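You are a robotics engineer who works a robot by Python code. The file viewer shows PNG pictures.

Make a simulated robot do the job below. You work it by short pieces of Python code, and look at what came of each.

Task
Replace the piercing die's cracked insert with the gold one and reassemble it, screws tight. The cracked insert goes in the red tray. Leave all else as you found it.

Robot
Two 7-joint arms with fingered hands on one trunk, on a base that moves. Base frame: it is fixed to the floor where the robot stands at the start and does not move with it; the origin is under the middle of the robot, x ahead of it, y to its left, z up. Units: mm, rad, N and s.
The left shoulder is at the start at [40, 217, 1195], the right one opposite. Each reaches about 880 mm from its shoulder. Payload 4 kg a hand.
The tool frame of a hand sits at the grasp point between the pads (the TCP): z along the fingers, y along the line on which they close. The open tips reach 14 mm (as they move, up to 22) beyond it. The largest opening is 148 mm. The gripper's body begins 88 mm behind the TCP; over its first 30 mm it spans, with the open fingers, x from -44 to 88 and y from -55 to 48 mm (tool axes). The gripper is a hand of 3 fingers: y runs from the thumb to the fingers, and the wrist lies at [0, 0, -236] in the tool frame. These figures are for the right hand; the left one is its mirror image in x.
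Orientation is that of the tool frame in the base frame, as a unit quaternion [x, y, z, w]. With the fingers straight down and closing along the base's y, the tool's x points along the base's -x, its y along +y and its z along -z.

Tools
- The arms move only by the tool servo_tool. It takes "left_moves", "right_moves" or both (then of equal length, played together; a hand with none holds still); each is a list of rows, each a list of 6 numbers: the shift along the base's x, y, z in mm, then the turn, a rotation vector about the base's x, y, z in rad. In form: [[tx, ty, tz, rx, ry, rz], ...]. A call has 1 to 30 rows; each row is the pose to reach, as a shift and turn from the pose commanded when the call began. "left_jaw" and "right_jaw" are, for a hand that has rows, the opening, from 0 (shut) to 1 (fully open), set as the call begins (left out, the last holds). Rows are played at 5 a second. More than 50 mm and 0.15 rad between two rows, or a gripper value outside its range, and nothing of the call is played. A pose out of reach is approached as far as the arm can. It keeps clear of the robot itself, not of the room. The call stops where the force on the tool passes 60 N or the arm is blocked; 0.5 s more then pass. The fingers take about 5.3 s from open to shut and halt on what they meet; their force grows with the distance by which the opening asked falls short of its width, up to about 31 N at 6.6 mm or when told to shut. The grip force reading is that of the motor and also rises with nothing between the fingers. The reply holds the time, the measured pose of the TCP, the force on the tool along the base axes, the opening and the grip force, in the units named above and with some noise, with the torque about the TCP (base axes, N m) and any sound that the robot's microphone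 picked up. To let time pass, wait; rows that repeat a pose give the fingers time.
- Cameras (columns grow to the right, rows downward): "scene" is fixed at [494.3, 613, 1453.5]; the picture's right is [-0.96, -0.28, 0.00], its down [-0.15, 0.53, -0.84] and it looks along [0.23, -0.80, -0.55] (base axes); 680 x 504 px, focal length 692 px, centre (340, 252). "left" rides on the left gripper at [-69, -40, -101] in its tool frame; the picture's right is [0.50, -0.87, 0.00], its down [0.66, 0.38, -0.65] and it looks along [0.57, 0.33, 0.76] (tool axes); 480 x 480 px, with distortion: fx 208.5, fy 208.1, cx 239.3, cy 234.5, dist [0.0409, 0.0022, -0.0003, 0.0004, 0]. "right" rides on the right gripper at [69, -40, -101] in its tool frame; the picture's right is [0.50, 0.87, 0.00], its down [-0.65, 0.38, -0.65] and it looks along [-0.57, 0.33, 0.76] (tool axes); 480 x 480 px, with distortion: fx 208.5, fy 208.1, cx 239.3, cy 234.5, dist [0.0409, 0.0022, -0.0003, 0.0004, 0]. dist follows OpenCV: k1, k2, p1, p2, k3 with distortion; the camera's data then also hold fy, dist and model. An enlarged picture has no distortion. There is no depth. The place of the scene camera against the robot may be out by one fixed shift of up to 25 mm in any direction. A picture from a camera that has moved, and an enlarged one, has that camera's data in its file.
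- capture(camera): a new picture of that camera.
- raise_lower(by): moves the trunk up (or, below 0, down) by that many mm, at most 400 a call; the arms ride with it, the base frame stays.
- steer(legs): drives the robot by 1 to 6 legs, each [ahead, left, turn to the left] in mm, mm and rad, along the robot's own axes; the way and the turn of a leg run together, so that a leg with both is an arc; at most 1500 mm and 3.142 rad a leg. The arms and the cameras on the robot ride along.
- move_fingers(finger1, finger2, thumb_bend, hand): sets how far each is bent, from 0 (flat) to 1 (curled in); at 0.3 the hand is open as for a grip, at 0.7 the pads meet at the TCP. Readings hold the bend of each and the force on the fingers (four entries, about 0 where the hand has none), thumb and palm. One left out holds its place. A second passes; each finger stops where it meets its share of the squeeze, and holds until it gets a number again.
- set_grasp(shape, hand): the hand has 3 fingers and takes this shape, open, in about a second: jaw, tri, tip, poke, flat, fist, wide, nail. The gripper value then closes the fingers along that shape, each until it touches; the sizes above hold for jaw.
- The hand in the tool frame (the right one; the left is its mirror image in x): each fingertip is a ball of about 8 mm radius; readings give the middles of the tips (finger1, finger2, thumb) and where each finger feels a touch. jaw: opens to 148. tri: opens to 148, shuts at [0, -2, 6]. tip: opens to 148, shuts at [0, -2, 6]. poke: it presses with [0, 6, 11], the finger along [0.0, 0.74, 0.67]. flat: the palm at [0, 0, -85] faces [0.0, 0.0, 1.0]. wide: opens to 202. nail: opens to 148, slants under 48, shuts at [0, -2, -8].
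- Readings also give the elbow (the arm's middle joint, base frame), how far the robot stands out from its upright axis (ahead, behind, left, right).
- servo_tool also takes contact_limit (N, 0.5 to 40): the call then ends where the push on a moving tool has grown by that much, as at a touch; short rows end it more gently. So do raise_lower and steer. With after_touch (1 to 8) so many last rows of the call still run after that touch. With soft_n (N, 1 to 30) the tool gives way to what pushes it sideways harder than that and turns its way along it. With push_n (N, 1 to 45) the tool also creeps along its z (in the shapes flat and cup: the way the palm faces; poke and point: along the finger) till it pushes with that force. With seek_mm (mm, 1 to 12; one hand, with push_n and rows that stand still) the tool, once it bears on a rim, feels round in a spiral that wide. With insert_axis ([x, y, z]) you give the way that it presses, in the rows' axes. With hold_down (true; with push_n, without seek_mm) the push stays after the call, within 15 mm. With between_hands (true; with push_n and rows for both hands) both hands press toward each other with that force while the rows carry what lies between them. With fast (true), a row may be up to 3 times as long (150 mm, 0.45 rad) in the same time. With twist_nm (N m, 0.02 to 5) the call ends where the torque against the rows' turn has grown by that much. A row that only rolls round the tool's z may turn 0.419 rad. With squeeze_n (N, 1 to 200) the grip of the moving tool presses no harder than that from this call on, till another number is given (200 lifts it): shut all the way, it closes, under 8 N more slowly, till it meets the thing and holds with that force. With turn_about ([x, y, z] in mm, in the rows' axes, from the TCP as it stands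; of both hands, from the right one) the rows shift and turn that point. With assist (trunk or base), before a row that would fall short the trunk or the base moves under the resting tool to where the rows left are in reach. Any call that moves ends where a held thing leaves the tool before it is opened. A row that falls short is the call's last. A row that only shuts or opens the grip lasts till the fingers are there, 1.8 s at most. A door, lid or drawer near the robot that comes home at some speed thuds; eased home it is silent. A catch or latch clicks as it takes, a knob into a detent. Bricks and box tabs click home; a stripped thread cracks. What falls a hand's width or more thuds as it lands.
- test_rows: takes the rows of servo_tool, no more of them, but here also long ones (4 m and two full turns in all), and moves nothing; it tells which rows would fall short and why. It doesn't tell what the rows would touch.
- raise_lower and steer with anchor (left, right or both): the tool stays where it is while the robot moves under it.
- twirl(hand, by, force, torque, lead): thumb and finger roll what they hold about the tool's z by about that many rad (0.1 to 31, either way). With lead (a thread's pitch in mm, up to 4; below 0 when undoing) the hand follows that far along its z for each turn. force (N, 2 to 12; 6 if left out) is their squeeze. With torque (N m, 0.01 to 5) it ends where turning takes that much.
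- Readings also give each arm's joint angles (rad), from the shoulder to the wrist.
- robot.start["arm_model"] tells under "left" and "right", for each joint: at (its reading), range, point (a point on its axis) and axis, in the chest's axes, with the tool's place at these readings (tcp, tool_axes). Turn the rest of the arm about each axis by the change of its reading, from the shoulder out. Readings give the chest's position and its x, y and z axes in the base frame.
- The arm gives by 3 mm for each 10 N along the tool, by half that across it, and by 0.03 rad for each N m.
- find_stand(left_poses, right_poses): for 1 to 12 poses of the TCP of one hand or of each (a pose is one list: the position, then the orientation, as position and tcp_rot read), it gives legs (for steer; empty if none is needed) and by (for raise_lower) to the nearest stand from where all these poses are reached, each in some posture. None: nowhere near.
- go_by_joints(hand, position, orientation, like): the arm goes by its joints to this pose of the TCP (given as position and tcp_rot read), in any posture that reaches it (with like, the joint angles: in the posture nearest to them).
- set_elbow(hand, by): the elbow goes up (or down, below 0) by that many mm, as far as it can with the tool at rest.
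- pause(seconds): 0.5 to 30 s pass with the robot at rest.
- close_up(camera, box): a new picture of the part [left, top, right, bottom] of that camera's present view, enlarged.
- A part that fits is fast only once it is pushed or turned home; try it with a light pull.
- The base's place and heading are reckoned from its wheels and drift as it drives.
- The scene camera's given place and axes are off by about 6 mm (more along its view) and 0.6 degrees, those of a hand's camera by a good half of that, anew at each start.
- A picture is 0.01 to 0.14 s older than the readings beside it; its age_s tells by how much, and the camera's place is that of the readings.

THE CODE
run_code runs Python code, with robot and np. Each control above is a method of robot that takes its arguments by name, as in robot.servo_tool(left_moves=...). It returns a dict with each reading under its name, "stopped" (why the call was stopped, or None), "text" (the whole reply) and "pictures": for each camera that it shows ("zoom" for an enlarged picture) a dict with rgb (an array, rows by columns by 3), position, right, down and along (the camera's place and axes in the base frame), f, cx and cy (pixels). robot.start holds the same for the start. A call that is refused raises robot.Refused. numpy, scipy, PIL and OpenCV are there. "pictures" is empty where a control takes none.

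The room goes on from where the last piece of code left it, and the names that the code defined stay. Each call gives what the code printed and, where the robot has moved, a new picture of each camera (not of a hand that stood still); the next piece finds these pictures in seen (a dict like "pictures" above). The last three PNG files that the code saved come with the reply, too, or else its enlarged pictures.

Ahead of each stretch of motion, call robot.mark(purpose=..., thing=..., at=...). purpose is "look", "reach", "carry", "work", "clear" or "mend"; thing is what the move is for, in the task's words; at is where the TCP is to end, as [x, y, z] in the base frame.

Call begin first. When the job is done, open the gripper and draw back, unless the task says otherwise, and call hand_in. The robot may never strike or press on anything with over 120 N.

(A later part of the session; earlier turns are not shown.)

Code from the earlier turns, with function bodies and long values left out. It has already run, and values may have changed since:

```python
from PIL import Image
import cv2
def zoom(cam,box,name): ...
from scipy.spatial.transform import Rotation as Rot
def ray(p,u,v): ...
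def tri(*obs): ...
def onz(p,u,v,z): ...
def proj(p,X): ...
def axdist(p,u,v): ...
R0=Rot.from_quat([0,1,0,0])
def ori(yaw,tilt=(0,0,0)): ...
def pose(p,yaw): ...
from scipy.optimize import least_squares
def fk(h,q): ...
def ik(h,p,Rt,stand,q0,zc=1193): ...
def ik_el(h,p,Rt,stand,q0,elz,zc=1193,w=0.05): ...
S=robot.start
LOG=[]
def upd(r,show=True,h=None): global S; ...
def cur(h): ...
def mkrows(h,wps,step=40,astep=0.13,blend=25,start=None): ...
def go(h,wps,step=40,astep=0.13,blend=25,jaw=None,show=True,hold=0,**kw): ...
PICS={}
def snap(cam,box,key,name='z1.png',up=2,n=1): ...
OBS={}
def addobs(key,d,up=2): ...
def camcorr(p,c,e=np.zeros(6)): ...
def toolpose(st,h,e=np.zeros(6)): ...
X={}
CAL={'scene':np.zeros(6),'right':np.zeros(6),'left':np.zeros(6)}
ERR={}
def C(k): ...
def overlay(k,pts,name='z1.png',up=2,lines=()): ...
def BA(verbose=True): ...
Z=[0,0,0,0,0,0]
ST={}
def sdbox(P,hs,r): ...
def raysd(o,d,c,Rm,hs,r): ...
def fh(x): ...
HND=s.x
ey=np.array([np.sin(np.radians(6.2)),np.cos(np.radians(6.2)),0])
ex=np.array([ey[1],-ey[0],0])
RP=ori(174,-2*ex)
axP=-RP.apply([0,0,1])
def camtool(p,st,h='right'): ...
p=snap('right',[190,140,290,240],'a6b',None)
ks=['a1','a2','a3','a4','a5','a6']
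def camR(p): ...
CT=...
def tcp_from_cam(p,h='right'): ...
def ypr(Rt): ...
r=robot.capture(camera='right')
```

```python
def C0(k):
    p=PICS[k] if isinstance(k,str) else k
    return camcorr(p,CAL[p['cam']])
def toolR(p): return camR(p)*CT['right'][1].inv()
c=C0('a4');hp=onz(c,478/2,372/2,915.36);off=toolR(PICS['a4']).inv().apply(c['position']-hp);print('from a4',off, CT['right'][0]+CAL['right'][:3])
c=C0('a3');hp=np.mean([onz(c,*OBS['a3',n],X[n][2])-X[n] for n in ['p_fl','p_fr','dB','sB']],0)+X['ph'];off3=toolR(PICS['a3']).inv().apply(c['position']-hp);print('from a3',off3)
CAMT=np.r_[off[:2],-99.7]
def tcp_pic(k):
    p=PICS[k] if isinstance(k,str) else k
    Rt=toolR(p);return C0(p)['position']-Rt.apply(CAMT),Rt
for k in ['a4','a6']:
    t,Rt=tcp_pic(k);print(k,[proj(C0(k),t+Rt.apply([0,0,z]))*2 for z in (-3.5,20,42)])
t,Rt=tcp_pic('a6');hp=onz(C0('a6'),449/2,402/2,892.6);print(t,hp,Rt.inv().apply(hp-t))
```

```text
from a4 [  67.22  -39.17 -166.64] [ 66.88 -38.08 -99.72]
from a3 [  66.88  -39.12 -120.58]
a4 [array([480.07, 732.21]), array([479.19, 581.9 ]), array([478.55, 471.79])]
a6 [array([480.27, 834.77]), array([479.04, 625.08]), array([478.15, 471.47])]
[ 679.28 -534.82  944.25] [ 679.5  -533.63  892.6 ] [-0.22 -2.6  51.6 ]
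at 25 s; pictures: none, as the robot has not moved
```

```python
def rel(h,pts,jaw=None,show=True,**kw):
    rows=[[float(a) for a in (list(p)+[0,0,0])[:6]] for p in pts]
    a={h+'_moves':rows}
    if jaw is not None:a[h+'_jaw']=jaw
    return upd(robot.servo_tool(**a,**kw),show,h)
lat=Rt.apply([-0.22,-2.6,0]);dn=Rt.apply([0,0,1])
r=rel('right',[lat+dn*d for d in (2,5,9,13,17,21,25,28,30,31.5,33)],contact_limit=4)
p=snap('right',[190,140,290,240],'a7','z1.png',n=2)
p=snap('scene',[350,90,470,210],'s7','z2.png',n=2)
print(tcp_pic('a7')[0])
```

```text
t 27.6 stopped: None
  right [681.3, -531.9, 913.0] ypr [174.15  -0.26  -1.62] F [0.2, -0.5, 2.6] M [0.02, -0.03, 0.01] w 14.4 gf 13.5
    tips [[13.8, 7.3, 5.2], [-13.3, 7.8, 6.4], [0.2, -15.5, 6.5]] bend [0.67, 0.66, 0.66] ff [13.6, 14.5, 0.1, 0.0, 14.4, 0.0] q [1.901, 1.328, -2.121, 2.093, -2.121, 1.62, -0.929]
    {'right_touch': [[8.3, 3.6, 4.7], [-9.0, 4.6, 6.5], [0.4, -10.7, 6.2]], "right joints allow a turn about the tool's z of": [4.014, -2.094]}
[ 678.99 -531.69  912.97]
at 28 s; pictures: scene, right, z1.png, z2.png
```

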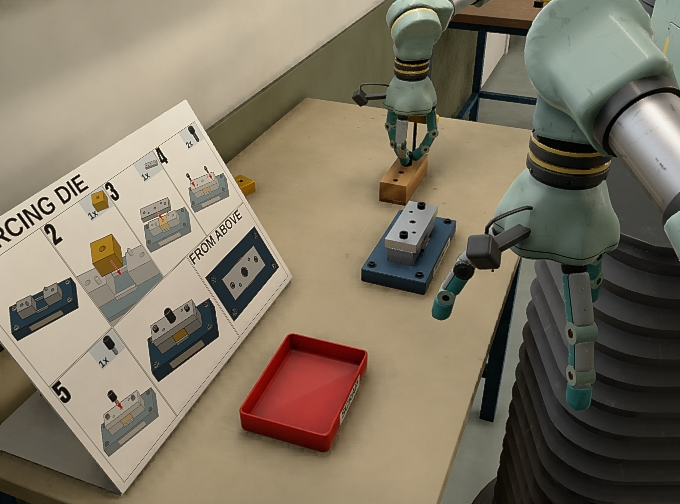

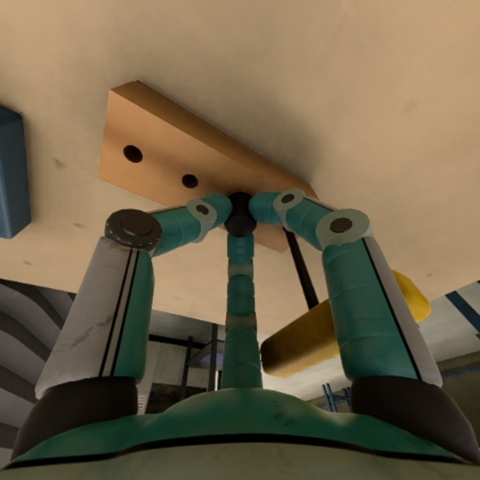

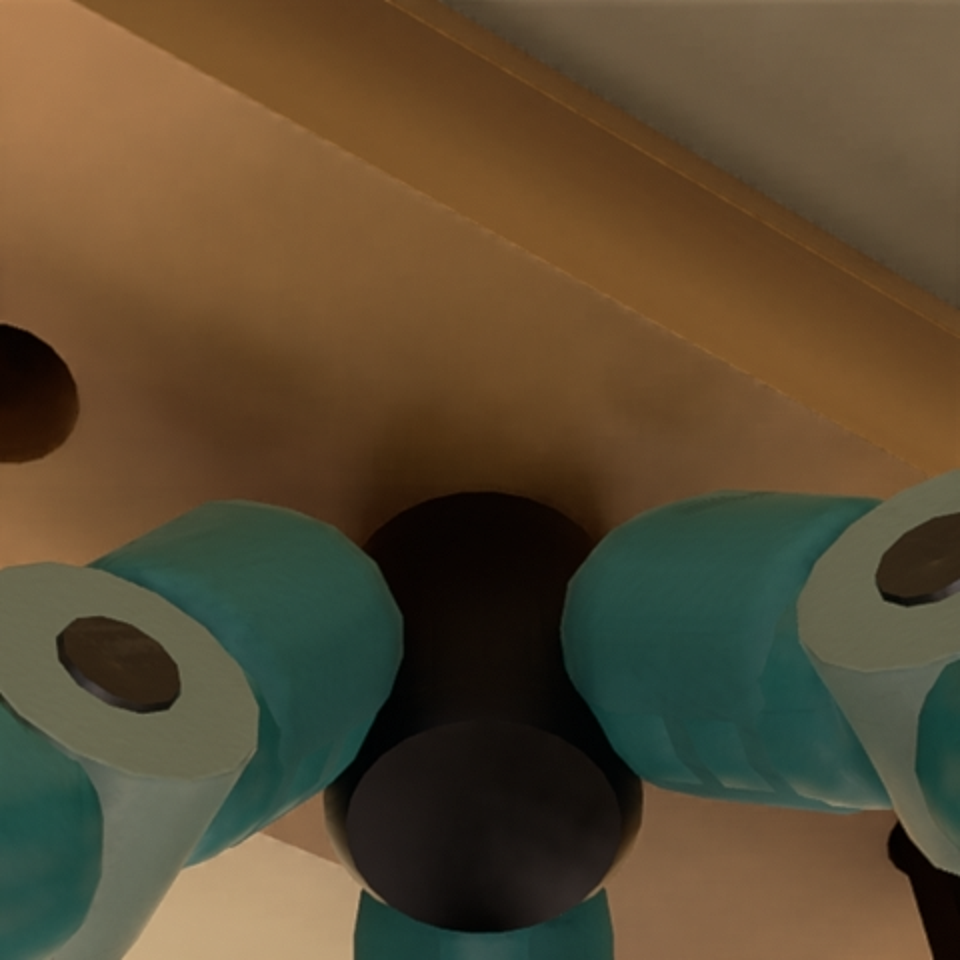

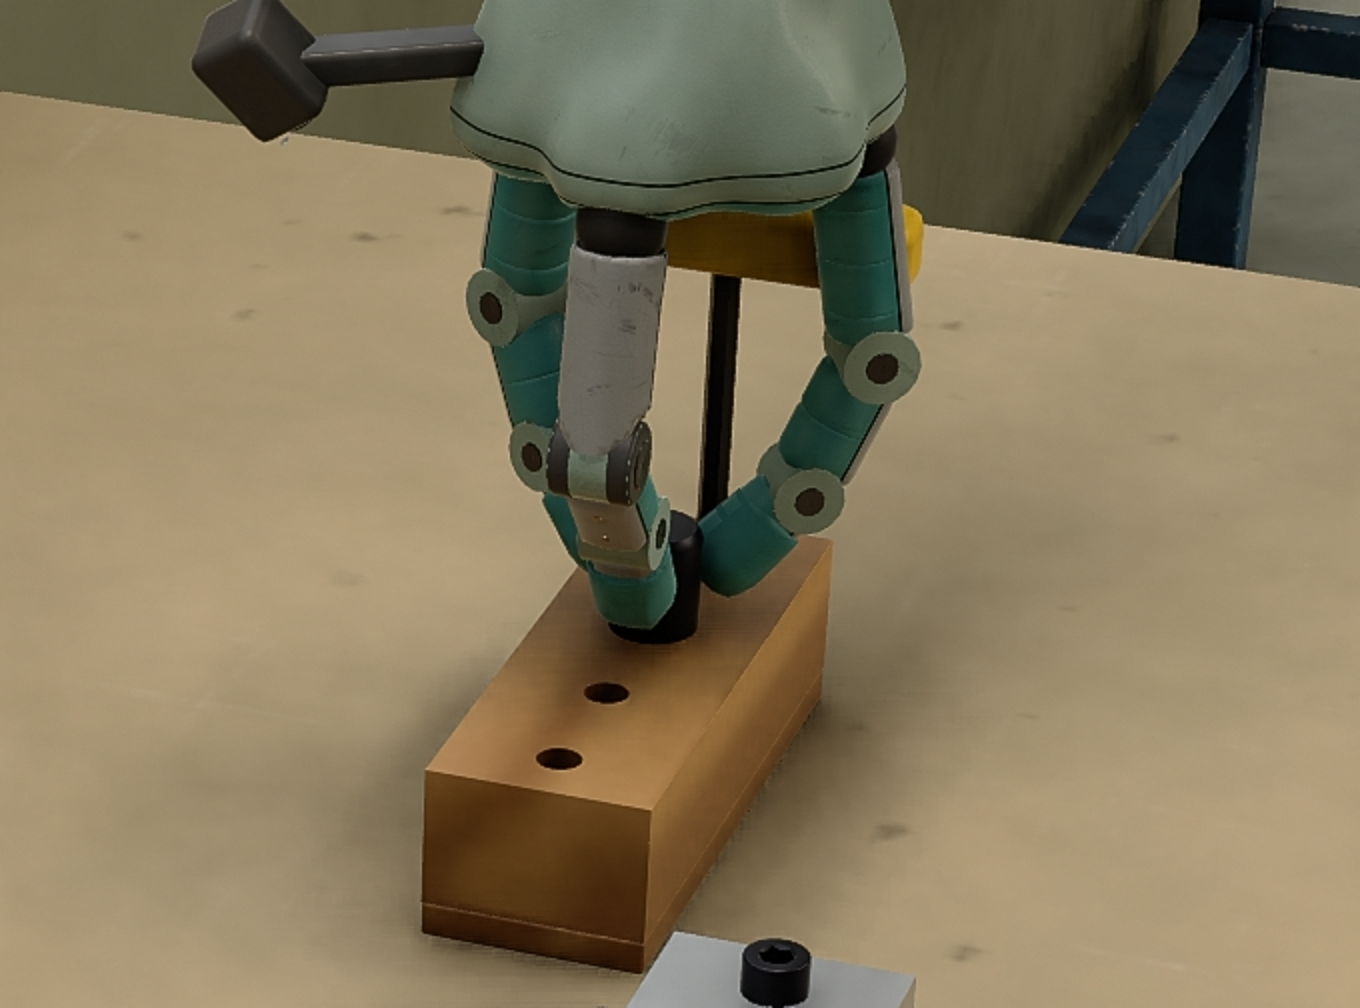

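```python
ST['punch_block']=LOG[-1]
robot.mark(purpose='clear',thing='punch',at=[681,-526,1000])
rel('right',[Z],jaw=0.14)
rel('right',[-dn*d+ey*e for d,e in ((6,0),(14,0),(24,.5),(42,2.5),(62,3),(80,1))],show=False)
robot.mark(purpose='reach',thing='hex key',at=[675.3,-574.2,976])
go('right',[((680,-540,1004),ori(174)),((675.4,-574.2,1006),ori(174)),((675.4,-574.2,998),ori(174))],step=10,jaw=0.46,blend=8)
p=snap('right',[120,90,360,330],'a8','z1.png',n=2)
p=snap('scene',[355,70,475,190],'s8','z2.png',n=2)
print(tcp_pic('a8')[0])
```

```text
t 28.4 stopped: None
  right [682.4, -531.5, 910.3] ypr [174.15  -0.15  -1.61] F [-0.1, 0.3, -0.2] M [-0.03, -0.01, 0.02] w 20.2 gf 0.0
    tips [[14.6, 9.2, 5.6], [-16.0, 9.0, 6.2], [0.5, -18.2, 6.1]] bend [0.65, 0.64, 0.64] ff [0.1, 0.1, 0.0, 0.0, 0.1, 0.0] q [1.894, 1.328, -2.122, 2.089, -2.121, 1.611, -0.927]
    {'left_mean force': [-0.06, -0.25, 0.2], 'right_mean force': [0.02, -0.29, 2.63], "right joints allow a turn about the tool's z of": [4.014, -2.094]}
t 32.1 stopped: None
  right [676.4, -574.8, 999.0] ypr [174.16   0.25  -0.45] F [0.7, 0.6, -0.8] M [-0.01, 0.02, -0.01] w 67.3 gf 0.0
    tips [[35.3, 21.1, 5.4], [-35.6, 21.2, 6.0], [-0.5, -42.0, 5.6]] bend [0.52, 0.52, 0.52] ff [0.0, 0.1, 0.0, 0.0, 0.0, 0.0] q [2.136, 1.454, -2.047, 2.049, -2.136, 1.991, -1.272]
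    {"right joints allow a turn about the tool's z of": [4.189, -1.745]}
[ 675.98 -575.92  999.27]
at 32 s; pictures: scene, right, z1.png, z2.png
```

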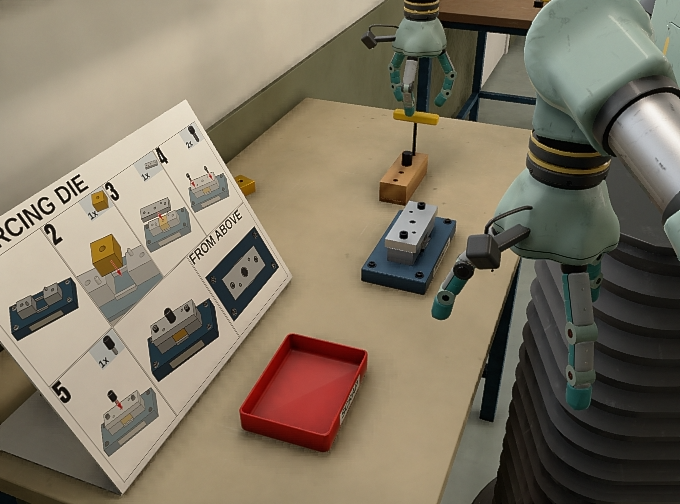

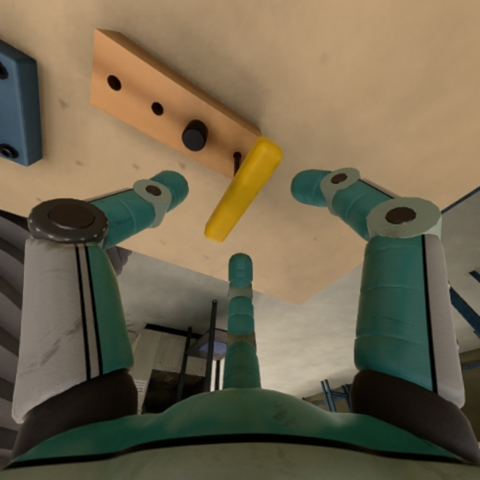

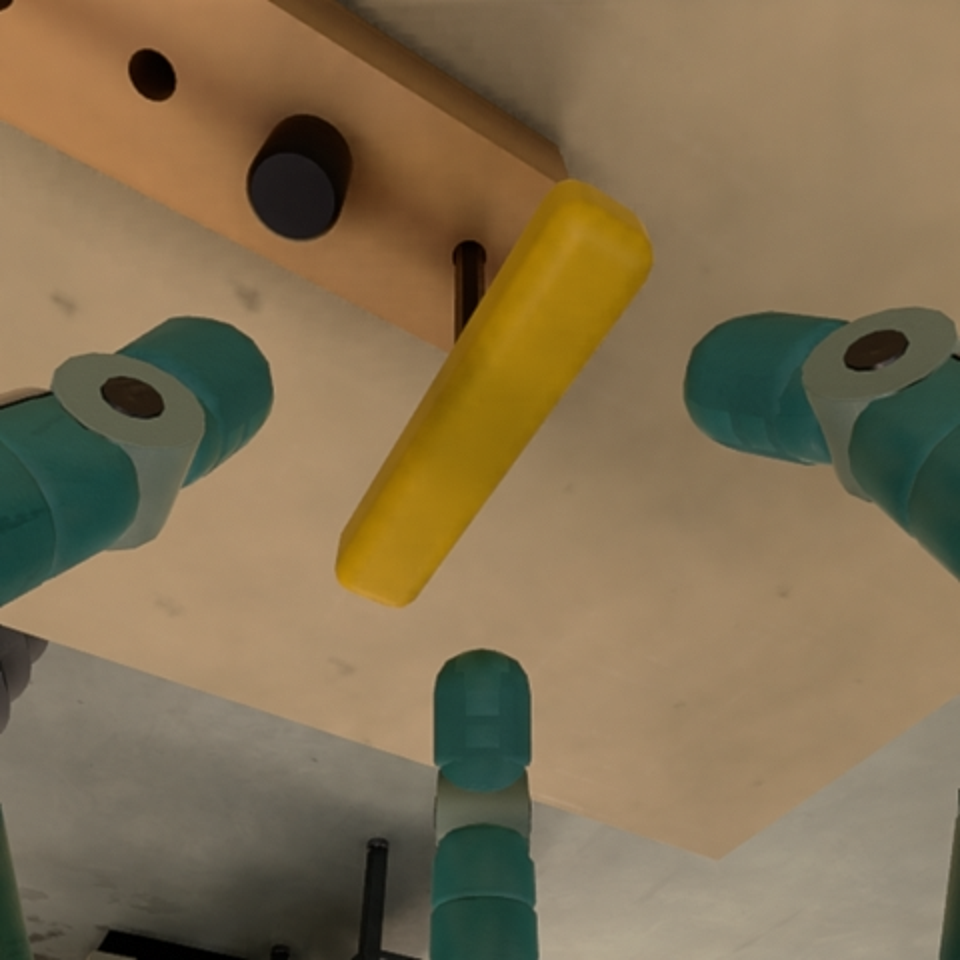

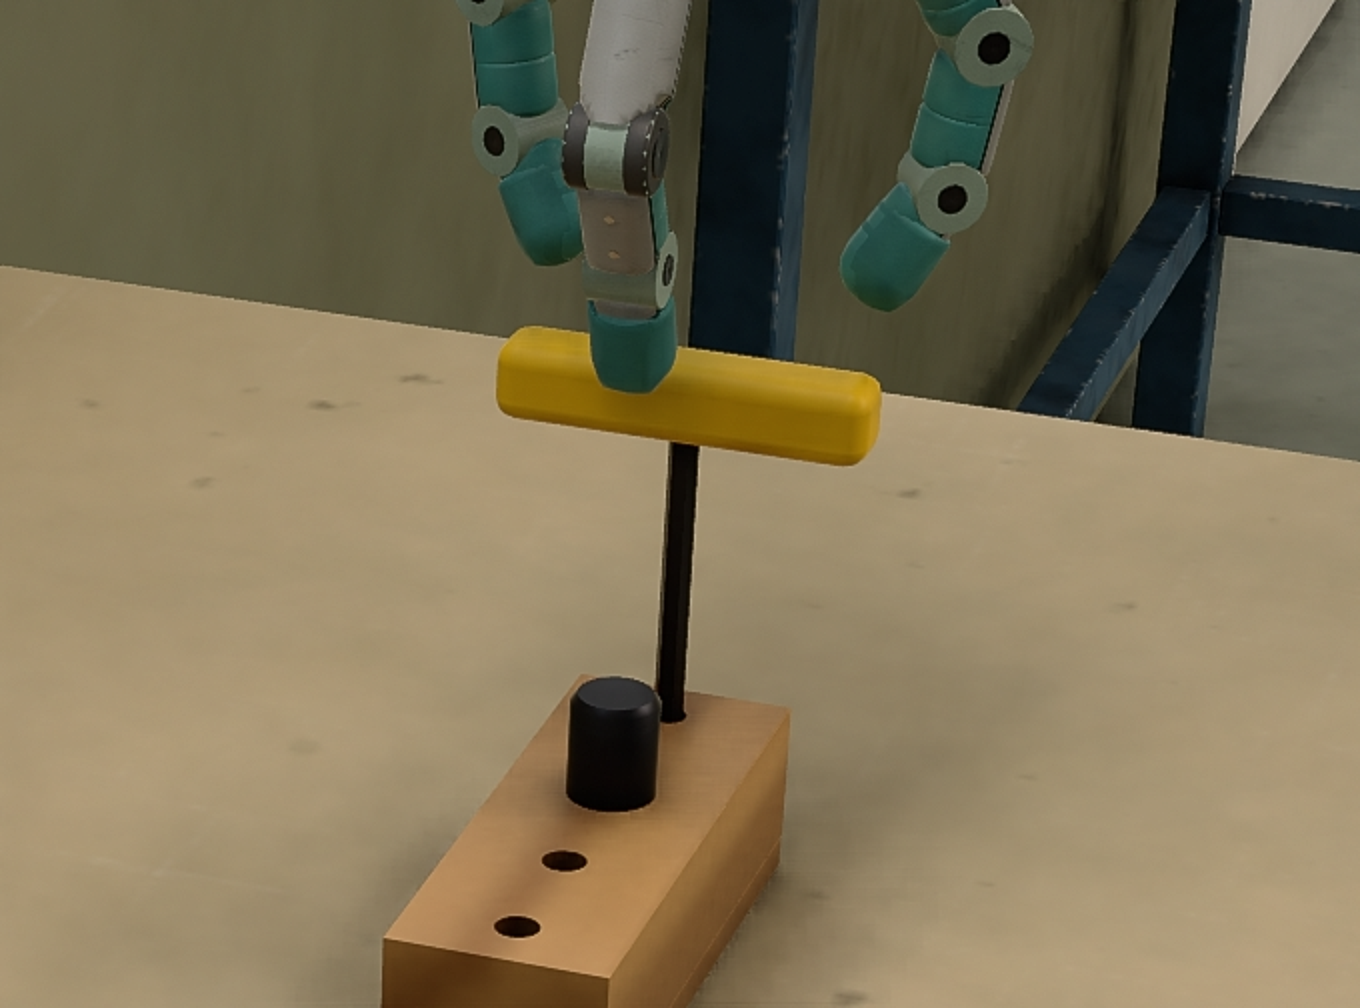

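```python
sil8=[(570,179),(600,191),(634,213),(650,243),(651,268),(600,343),(530,441),(470,524),(415,600),(398,607),(365,598),(342,586),(335,570),(339,540),(400,437),(460,335),(505,262),(552,190)]
sils=[(497,370),(498,402),(512,417),(600,432),(760,454),(850,465),(876,445),(881,395),(864,373),(760,358),(530,326),(505,340)]
rs=[ray(C0('a8'),u/2,v/2) for u,v in sil8]+[ray(C0('s8'),u/2,v/2) for u,v in sils]
s=least_squares(fh,HND);print(s.x,s.fun)
t,Rt=tcp_pic('a8');print(t,ypr(Rt),Rt.inv().apply(s.x[:3]-t))
print('h2',onz(C0('a8'),152.5/2,75/2,892.6),'h4',onz(C0('a8'),469.5/2,257/2,892.6))
```

```text
[ 675.55 -574.77  969.51   -5.84   -0.35    0.16   42.77    9.04    9.36    6.22] [ 0.41 -0.11  0.01  0.11  0.09 -0.14 -0.04 -0.05  0.02 -0.29 -0.42 -0.07  0.06  0.11 -0.08  0.09 -0.08 -0.05 -0.37 -0.26  0.02  0.24 -0.2  -0.25  0.47  0.08
  0.32  0.13 -0.04  0.3   0.05]
[ 675.98 -575.92  999.27] [174.22   0.25  -0.53] [-0.44 -1.39 29.76]
h2 [ 684.02 -497.05  892.6 ] h4 [ 675.84 -574.31  892.6 ]
at 32 s; pictures: none, as the robot has not moved
```

```python
def goc(wps,start,h='right',step=40,astep=0.13,blend=25,jaw=None,show=True,hold=0,**kw):
    rows=mkrows(h,wps,step,astep,blend,start=start);rows+=[rows[-1]]*hold
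    return rel(h,rows,jaw,show,**kw)
goc([((675.6,-574.7,975.8),ori(174.1))],tcp_pic('a8'),step=12,squeeze_n=200)
r=upd(robot.move_fingers(hand='right',finger1=0.585,finger2=0.585,thumb_bend=0.70),h='right')
p=snap('right',[120,90,360,330],'a9','z1.png',n=2)
p=snap('scene',[355,70,475,190],'s9','z2.png',n=2)
print(tcp_pic('a9')[0])
```

```text
t 33.3 stopped: None
  right [677.8, -574.4, 975.1] ypr [174.15   0.11   0.12] F [-0.5, 0.0, 0.8] M [0.01, 0.01, 0.0] w 67.4 gf 0.1
    tips [[35.3, 21.1, 5.4], [-35.6, 21.2, 6.0], [-0.5, -42.0, 5.6]] bend [0.52, 0.52, 0.52] ff [0.0, 0.1, 0.0, 0.0, 0.0, 0.1] q [2.075, 1.468, -2.058, 2.059, -2.126, 1.892, -1.223]
    {"right joints allow a turn about the tool's z of": [4.189, -1.745]}
t 34.6 stopped: None
  right [677.8, -574.2, 975.1] ypr [174.16  -0.01   0.23] F [-0.7, 0.9, -0.7] M [0.08, -0.02, -0.04] w 23.7 gf 17.7
    tips [[27.0, 20.5, 5.9], [-26.7, 19.8, 5.7], [0.0, -9.0, 7.9]] bend [0.57, 0.57, 0.7] ff [8.5, 8.2, 0.1, 0.1, 17.9, 0.0] q [2.075, 1.468, -2.056, 2.061, -2.126, 1.89, -1.223]
    {'left_mean force': [0.05, 0.04, 0.07], 'right_mean force': [0.06, 0.11, 0.05], 'right_touch': [[26.7, 14.2, 5.8], [-26.9, 13.7, 6.6], [-0.2, -3.8, 8.0]]}
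[ 674.04 -573.93  974.94]
at 35 s; pictures: scene, right, z1.png, z2.png
```

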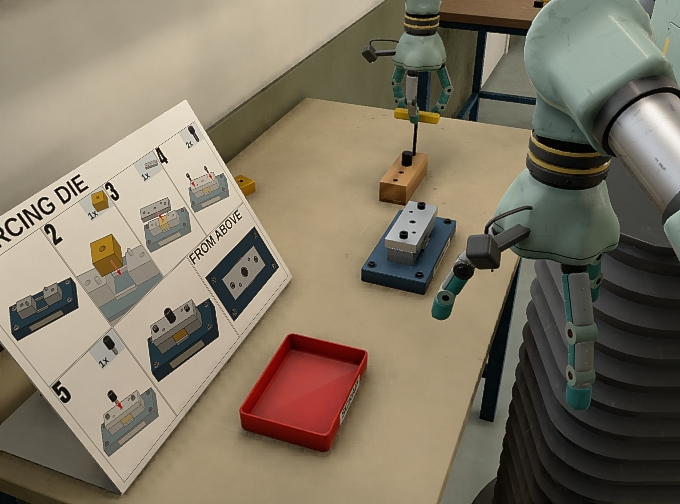

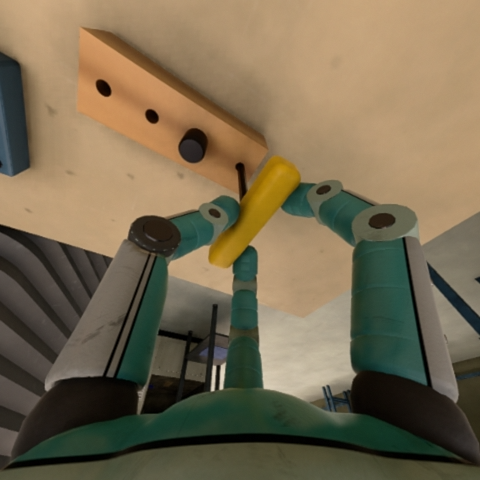

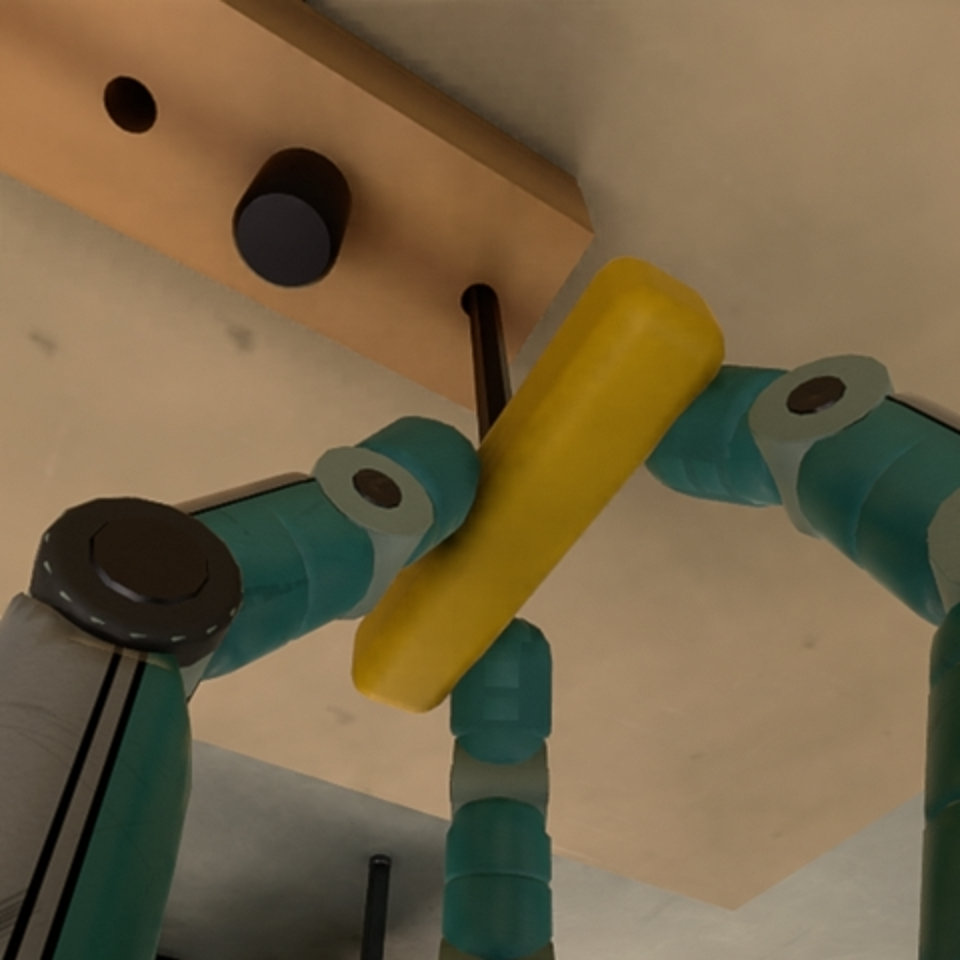

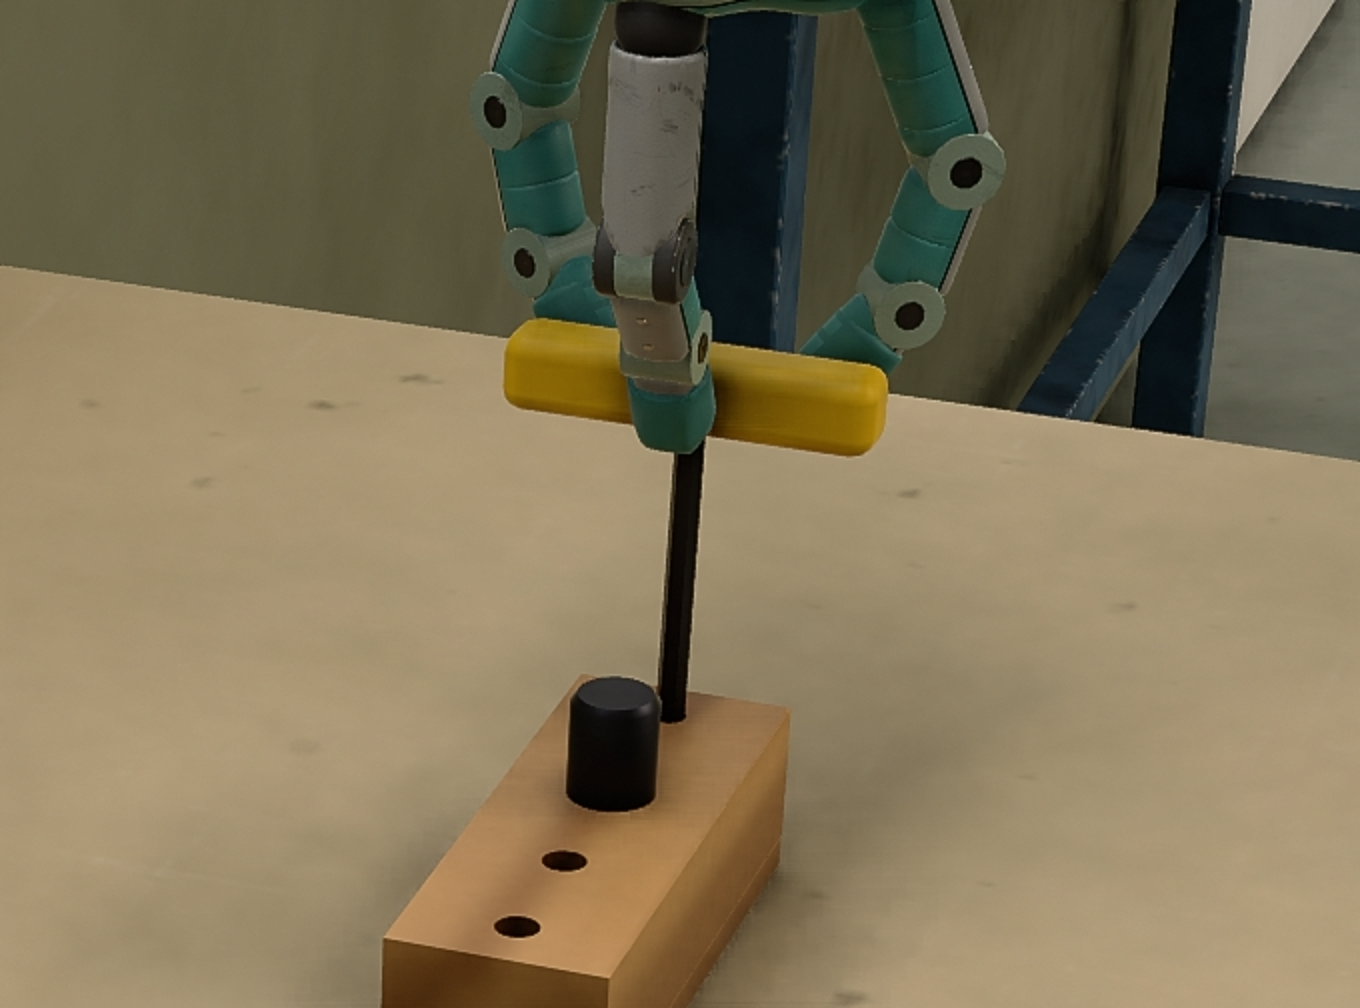

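```python
print('h2',onz(C0('a9'),131/2,104/2,892.6)-X['h2'],'h4',onz(C0('a9'),479.5/2,301/2,892.6)-X['h4'],onz(C0('a9'),594/2,235/2,892.6)-X['k_fl'])
def yellow_sil(k,n=80):
    rgb=PICS[k]['rgb'].astype(float);R_,G_,B_=rgb[...,0],rgb[...,1],rgb[...,2]
    sat=(R_-B_)/(R_+1);m=((sat>0.62)&(G_/(R_+1)>0.62)&(G_<R_)&(R_>45)).astype(np.uint8)
    m=cv2.morphologyEx(m,cv2.MORPH_OPEN,np.ones((3,3),np.uint8))
    hand=cv2.dilate(((G_>R_*0.97)).astype(np.uint8),np.ones((9,9),np.uint8))
    cs,_=cv2.findContours(m,cv2.RETR_EXTERNAL,cv2.CHAIN_APPROX_NONE);cs=[c for c in cs if cv2.contourArea(c)>300]
    P=np.concatenate(cs)[:,0];hull=cv2.convexHull(P)
    P=np.array([q for q in P if not hand[q[1],q[0]] and cv2.pointPolygonTest(hull,(float(q[0]),float(q[1])),True)<1.2 and 1<q[0]<m.shape[1]-2 and 1<q[1]<m.shape[0]-2])
    return P[np.linspace(0,len(P)-1,n).astype(int)]+0.5
def toolcam(k):
    c=C0(k);t,Rt=tcp_pic(k);q=dict(c);q['position']=Rt.inv().apply(c['position']-t)
    for a in ('right','down','along'):q[a]=Rt.inv().apply(c[a])
    return q
HS=np.array([42.6,8.95,9.25]);HR=6.0
def fitkey(k,shaft,x0=(0,3,6,0,0,0),extra=(),verbose=True):
    c=toolcam(k);r1=[ray(c,*q) for q in yellow_sil(k)];r2=[ray(c,u/2,v/2) for u,v in shaft]+list(extra)
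    def f(x):
        Rm=Rot.from_euler('zyx',x[3:6],degrees=True).as_matrix();a=Rm[:,2]
        return np.r_[[raysd(o,d,x[:3],Rm,HS,HR)+0.15 for o,d in r1],[3*(o-x[:3])@np.cross(d,a)/np.linalg.norm(np.cross(d,a)) for o,d in r2]]
    s=least_squares(f,x0,loss='soft_l1',f_scale=.4)
    if verbose:print('key in tool',s.x,'rms',np.sqrt(np.mean(s.fun**2)).round(2))
    return s.x
kx=fitkey('a9',[(484,310),(494,400)])
kx8=fitkey('a8',[(469,265),(469.5,300)],x0=(0,0,30,0,0,0))
```

```text
h2 [-0.74  0.73 -0.01] h4 [-0.65  0.78 -0.02] [-1.08  0.7   0.02]
key in tool [ 46.92 -25.72 -40.63 -24.08  78.42   9.98] rms 1.19
key in tool [ 48.54 -30.03 -48.77  49.45  75.97 -71.21] rms 0.53
at 35 s; pictures: none, as the robot has not moved
```

```python
def yellow_sil(k,n=80):
    rgb=PICS[k]['rgb'].astype(float);R_,G_,B_=rgb[...,0],rgb[...,1],rgb[...,2]
    sat=(R_-B_)/(R_+1);m=((sat>0.70)&(G_/(R_+1)>0.62)&(G_<R_)&(G_-B_>45)).astype(np.uint8)
    m=cv2.morphologyEx(m,cv2.MORPH_OPEN,np.ones((3,3),np.uint8))
    hand=cv2.dilate(((G_>R_*0.97)).astype(np.uint8),np.ones((9,9),np.uint8))
    cs,_=cv2.findContours(m,cv2.RETR_EXTERNAL,cv2.CHAIN_APPROX_NONE);cs=[max(cs,key=cv2.contourArea)]
    P=np.concatenate(cs)[:,0];hull=cv2.convexHull(P)
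    P=np.array([q for q in P if not hand[q[1],q[0]] and cv2.pointPolygonTest(hull,(float(q[0]),float(q[1])),True)<1.2 and 1<q[0]<m.shape[1]-2 and 1<q[1]<m.shape[0]-2])
    return P[np.linspace(0,len(P)-1,n).astype(int)]+0.5
kx=fitkey('a9',[(484,310),(494,400)])
kx8=fitkey('a8',[(469,265),(469.5,300)],x0=(0,0,30,0,0,0))
print(yellow_sil('a9',12)*2)
```

```text
key in tool [ 0.39  4.6   5.19 -0.47  1.5   3.82] rms 0.2
key in tool [-0.47 -1.27 30.47 -0.29  1.38  1.74] rms 0.22
[[619. 259.]
 [575. 307.]
 [539. 361.]
 [501. 415.]
 [355. 651.]
 [391. 699.]
 [525. 599.]
 [571. 545.]
 [617. 491.]
 [719. 329.]
 [677. 283.]
 [621. 259.]]
at 35 s; pictures: none, as the robot has not moved
```

```python
r=upd(robot.move_fingers(hand='right',finger1=0.615,finger2=0.615,thumb_bend=0.70),h='right')
p=snap('right',[120,90,360,330],'a10','z1.png',n=2)
p=snap('scene',[355,70,475,190],'s10','z2.png',n=2)
print(tcp_pic('a10')[0])
```

```text
t 35.6 stopped: None
  right [677.9, -574.8, 975.3] ypr [174.04   0.01  -0.11] F [0.7, -1.0, -0.3] M [-0.08, -0.01, -0.01] w 23.2 gf 21.3
    tips [[26.5, 16.5, 7.0], [-26.2, 16.0, 7.9], [-0.2, -12.4, 6.3]] bend [0.58, 0.58, 0.69] ff [11.0, 11.2, 0.1, 0.0, 21.3, 0.0] q [2.075, 1.466, -2.058, 2.061, -2.131, 1.895, -1.223]
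    {'left_mean force': [-0.12, 0.05, -0.2], 'right_mean force': [0.29, -0.6, 0.09], 'right_touch': [[25.2, 11.6, 7.3], [-26.5, 9.4, 7.4], [-0.3, -7.0, 7.6]]}
[ 674.11 -576.86  974.4 ]
at 36 s; pictures: scene, z1.png, z2.png
```

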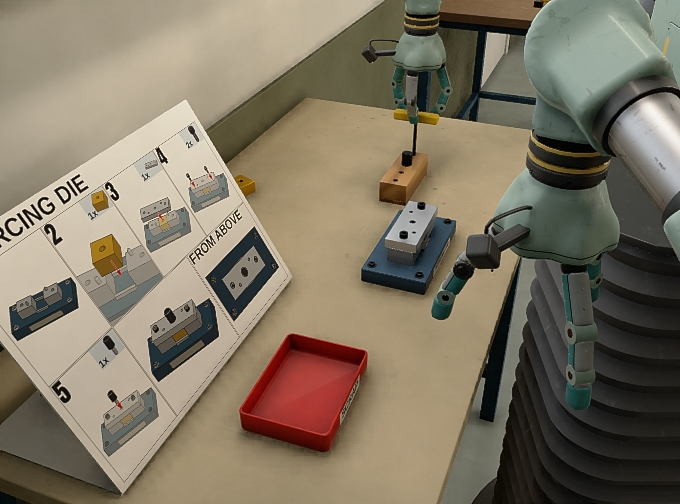

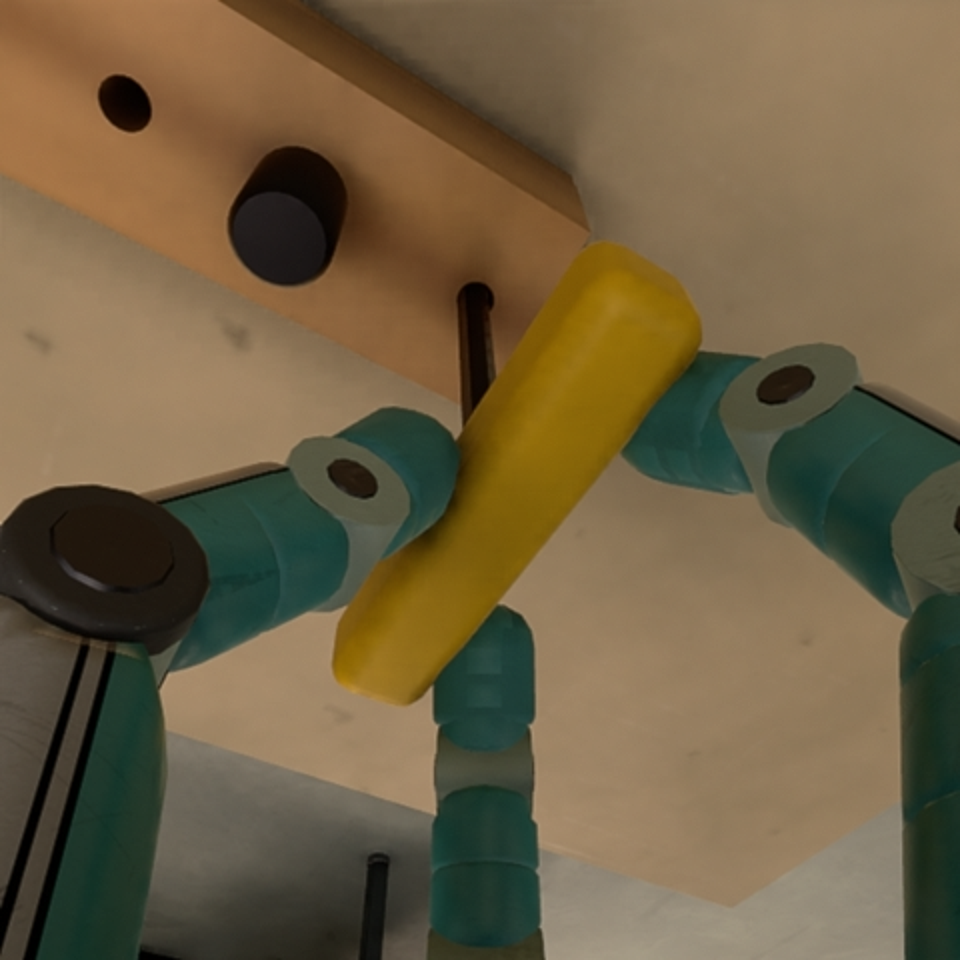

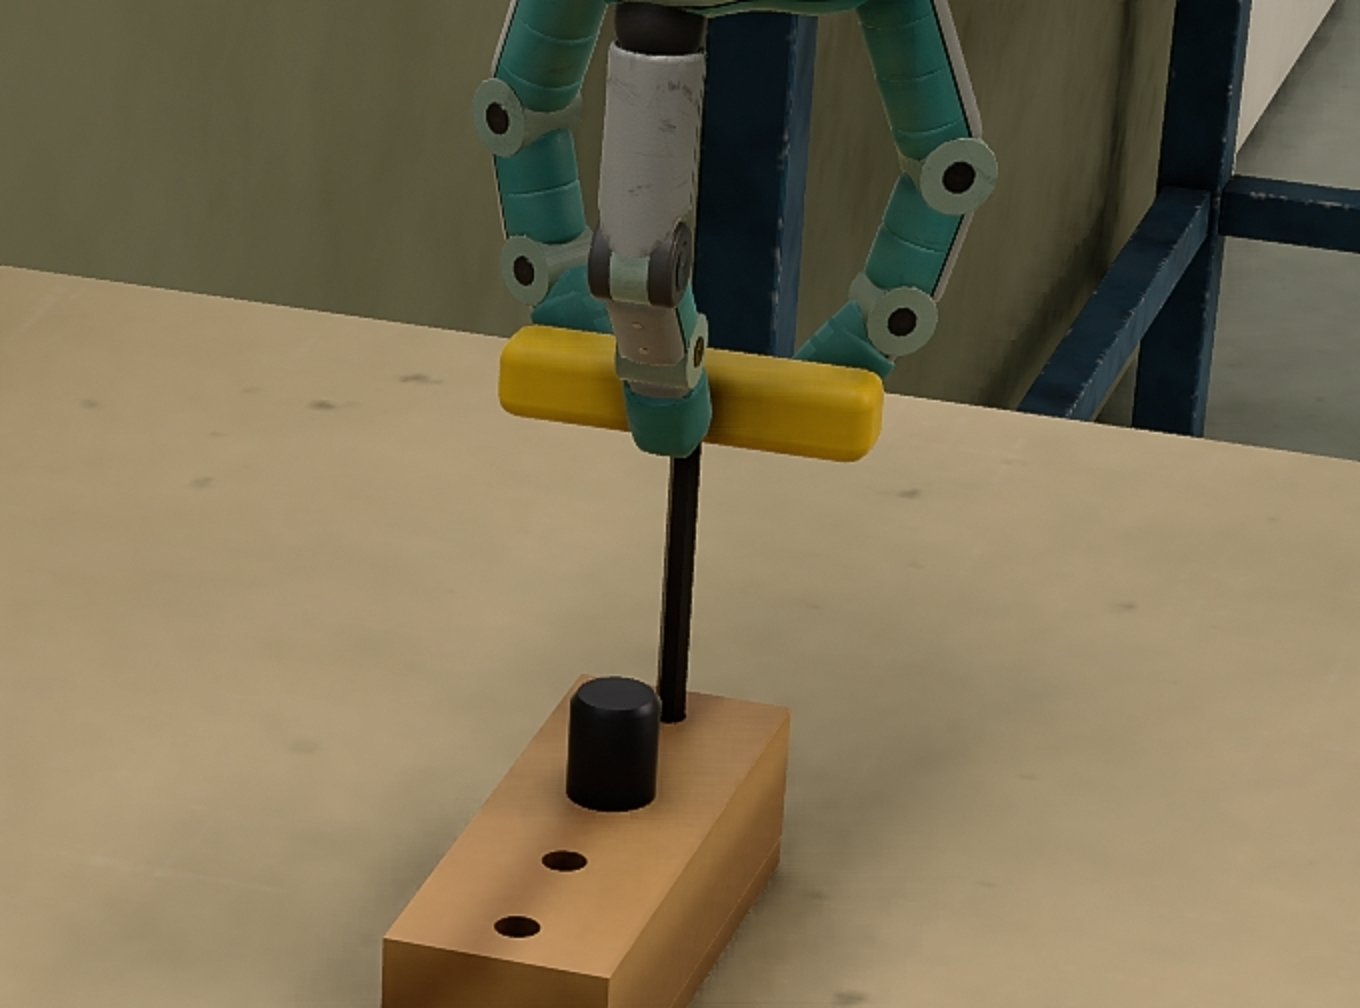

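```python
ST['key_grip']=LOG[-1]
def rect(k,c,half=9,n=450,gain=4.0,cam=None):
    p=cam or C(k);g=np.linspace(-half,half,n);Xg,Yg=np.meshgrid(g,-g)
    P=np.stack([c[0]+Xg,c[1]+Yg,np.full_like(Xg,c[2])],-1).reshape(-1,3)
    uv=proj(p,P).reshape(2,n,n).astype(np.float32)-0.5
    im=cv2.remap(p['rgb'].astype(np.float32),uv[0],uv[1],cv2.INTER_CUBIC)
    im=np.clip(im*gain,0,255).astype(np.uint8);cv2.drawMarker(im,(n//2,n//2),(255,0,0),cv2.MARKER_CROSS,12,1);return im
Image.fromarray(np.vstack([np.hstack([rect(k,X['sB']) for k in ('a2','a3','s4')]),np.hstack([rect(k,X['sA']) for k in ('a2','a3','s4')])])).save('z1.png')
p=snap('right',[215,150,265,200],'a10b',None,n=4)
Image.fromarray(np.clip(cv2.resize(p['rgb'],None,fx=2,fy=2,interpolation=cv2.INTER_CUBIC)*2.5,0,255).astype(np.uint8)).save('z2.png')
```

```text
at 36 s; pictures: z1.png, z2.png
```

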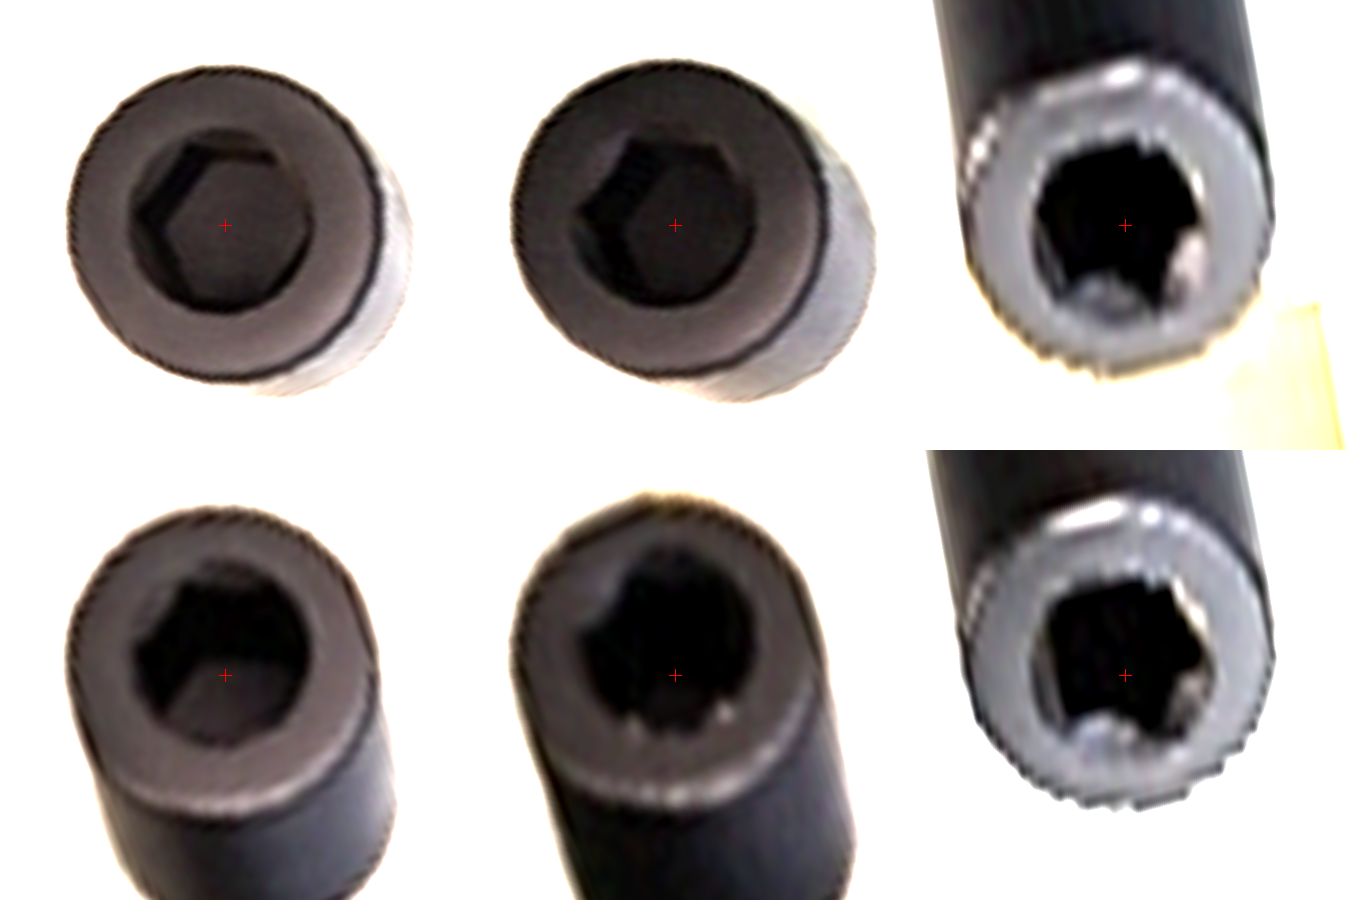

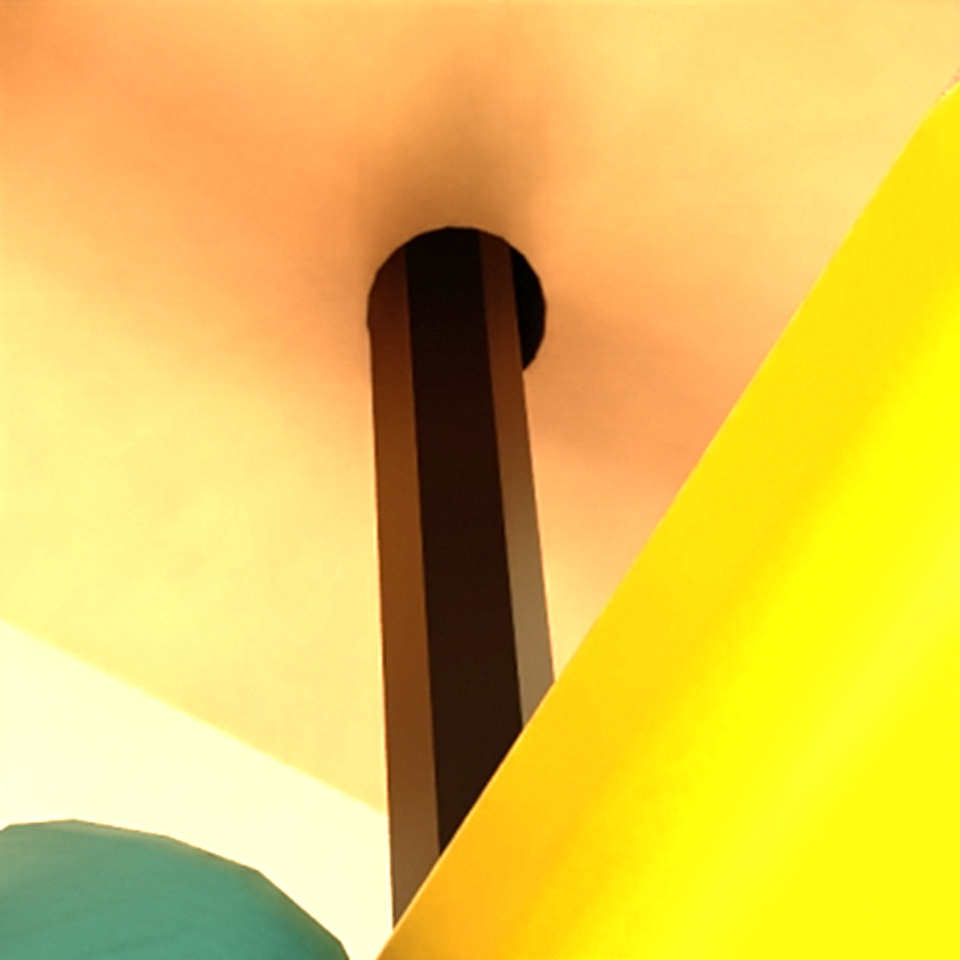

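```python
robot.mark(purpose='carry',thing='hex key, to the first screw',at=[620.8,-338.8,1035])
rel('right',[[0,0,d] for d in (3,8,14,20,26,32,40)],contact_limit=10)
if S['stopped'] is None:
    p0,_=cur('right')
    go('right',[((p0[0],p0[1],1075),None),((621.5,-338.8,1075),ori(175)),((621.5,-338.8,1056),ori(175))],step=30)
p=snap('right',[170,70,310,210],'a11','z1.png',n=2)
p=snap('scene',[365,115,485,235],'s11','z2.png',n=2)
print(tcp_pic('a11')[0])
```

```text
t 37.8 stopped: None
  right [676.5, -575.0, 1017.2] ypr [174.27  -0.01   0.23] F [-0.3, -0.1, -0.8] M [0.0, -0.01, 0.0] w 23.3 gf 22.0
    tips [[26.5, 16.5, 7.0], [-26.2, 16.0, 7.9], [-0.2, -12.4, 6.3]] bend [0.57, 0.58, 0.69] ff [10.9, 11.0, 0.0, 0.1, 21.8, 0.0] q [2.149, 1.457, -2.002, 2.042, -2.14, 2.051, -1.309]
    {'right_touch': [[26.1, 10.7, 6.9], [-26.4, 10.3, 6.3], [-0.2, -8.1, 8.1]], "right joints allow a turn about the tool's z of": [4.363, -1.745]}
t 40.5 stopped: stopped in row 11 (right hand): the held thing left the tool; the commanded pose is now the measured one
  right [624.4, -352.4, 1071.9] ypr [174.5    0.11   0.01] F [-0.1, -0.6, 0.5] M [-0.04, 0.03, 0.01] w 7.6 gf 0.2
    tips [[20.9, -0.4, 3.9], [-21.2, -1.2, 3.2], [0.1, -8.1, 5.8]] bend [0.65, 0.66, 0.7] ff [0.1, 0.0, 0.0, 0.0, 0.1, 0.1] q [2.053, 0.902, -1.752, 2.253, -1.813, 1.873, -0.482]
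    {"right joints allow a turn about the tool's z of": [4.014, -2.443], 'heard': 'thud, thud, thud', 'stopped in row 11 (right hand)': 'the held thing left the tool; the commanded pose is now the measured one'}
[ 622.34 -352.26 1071.92]
at 41 s; pictures: scene, right, z1.png, z2.png
```

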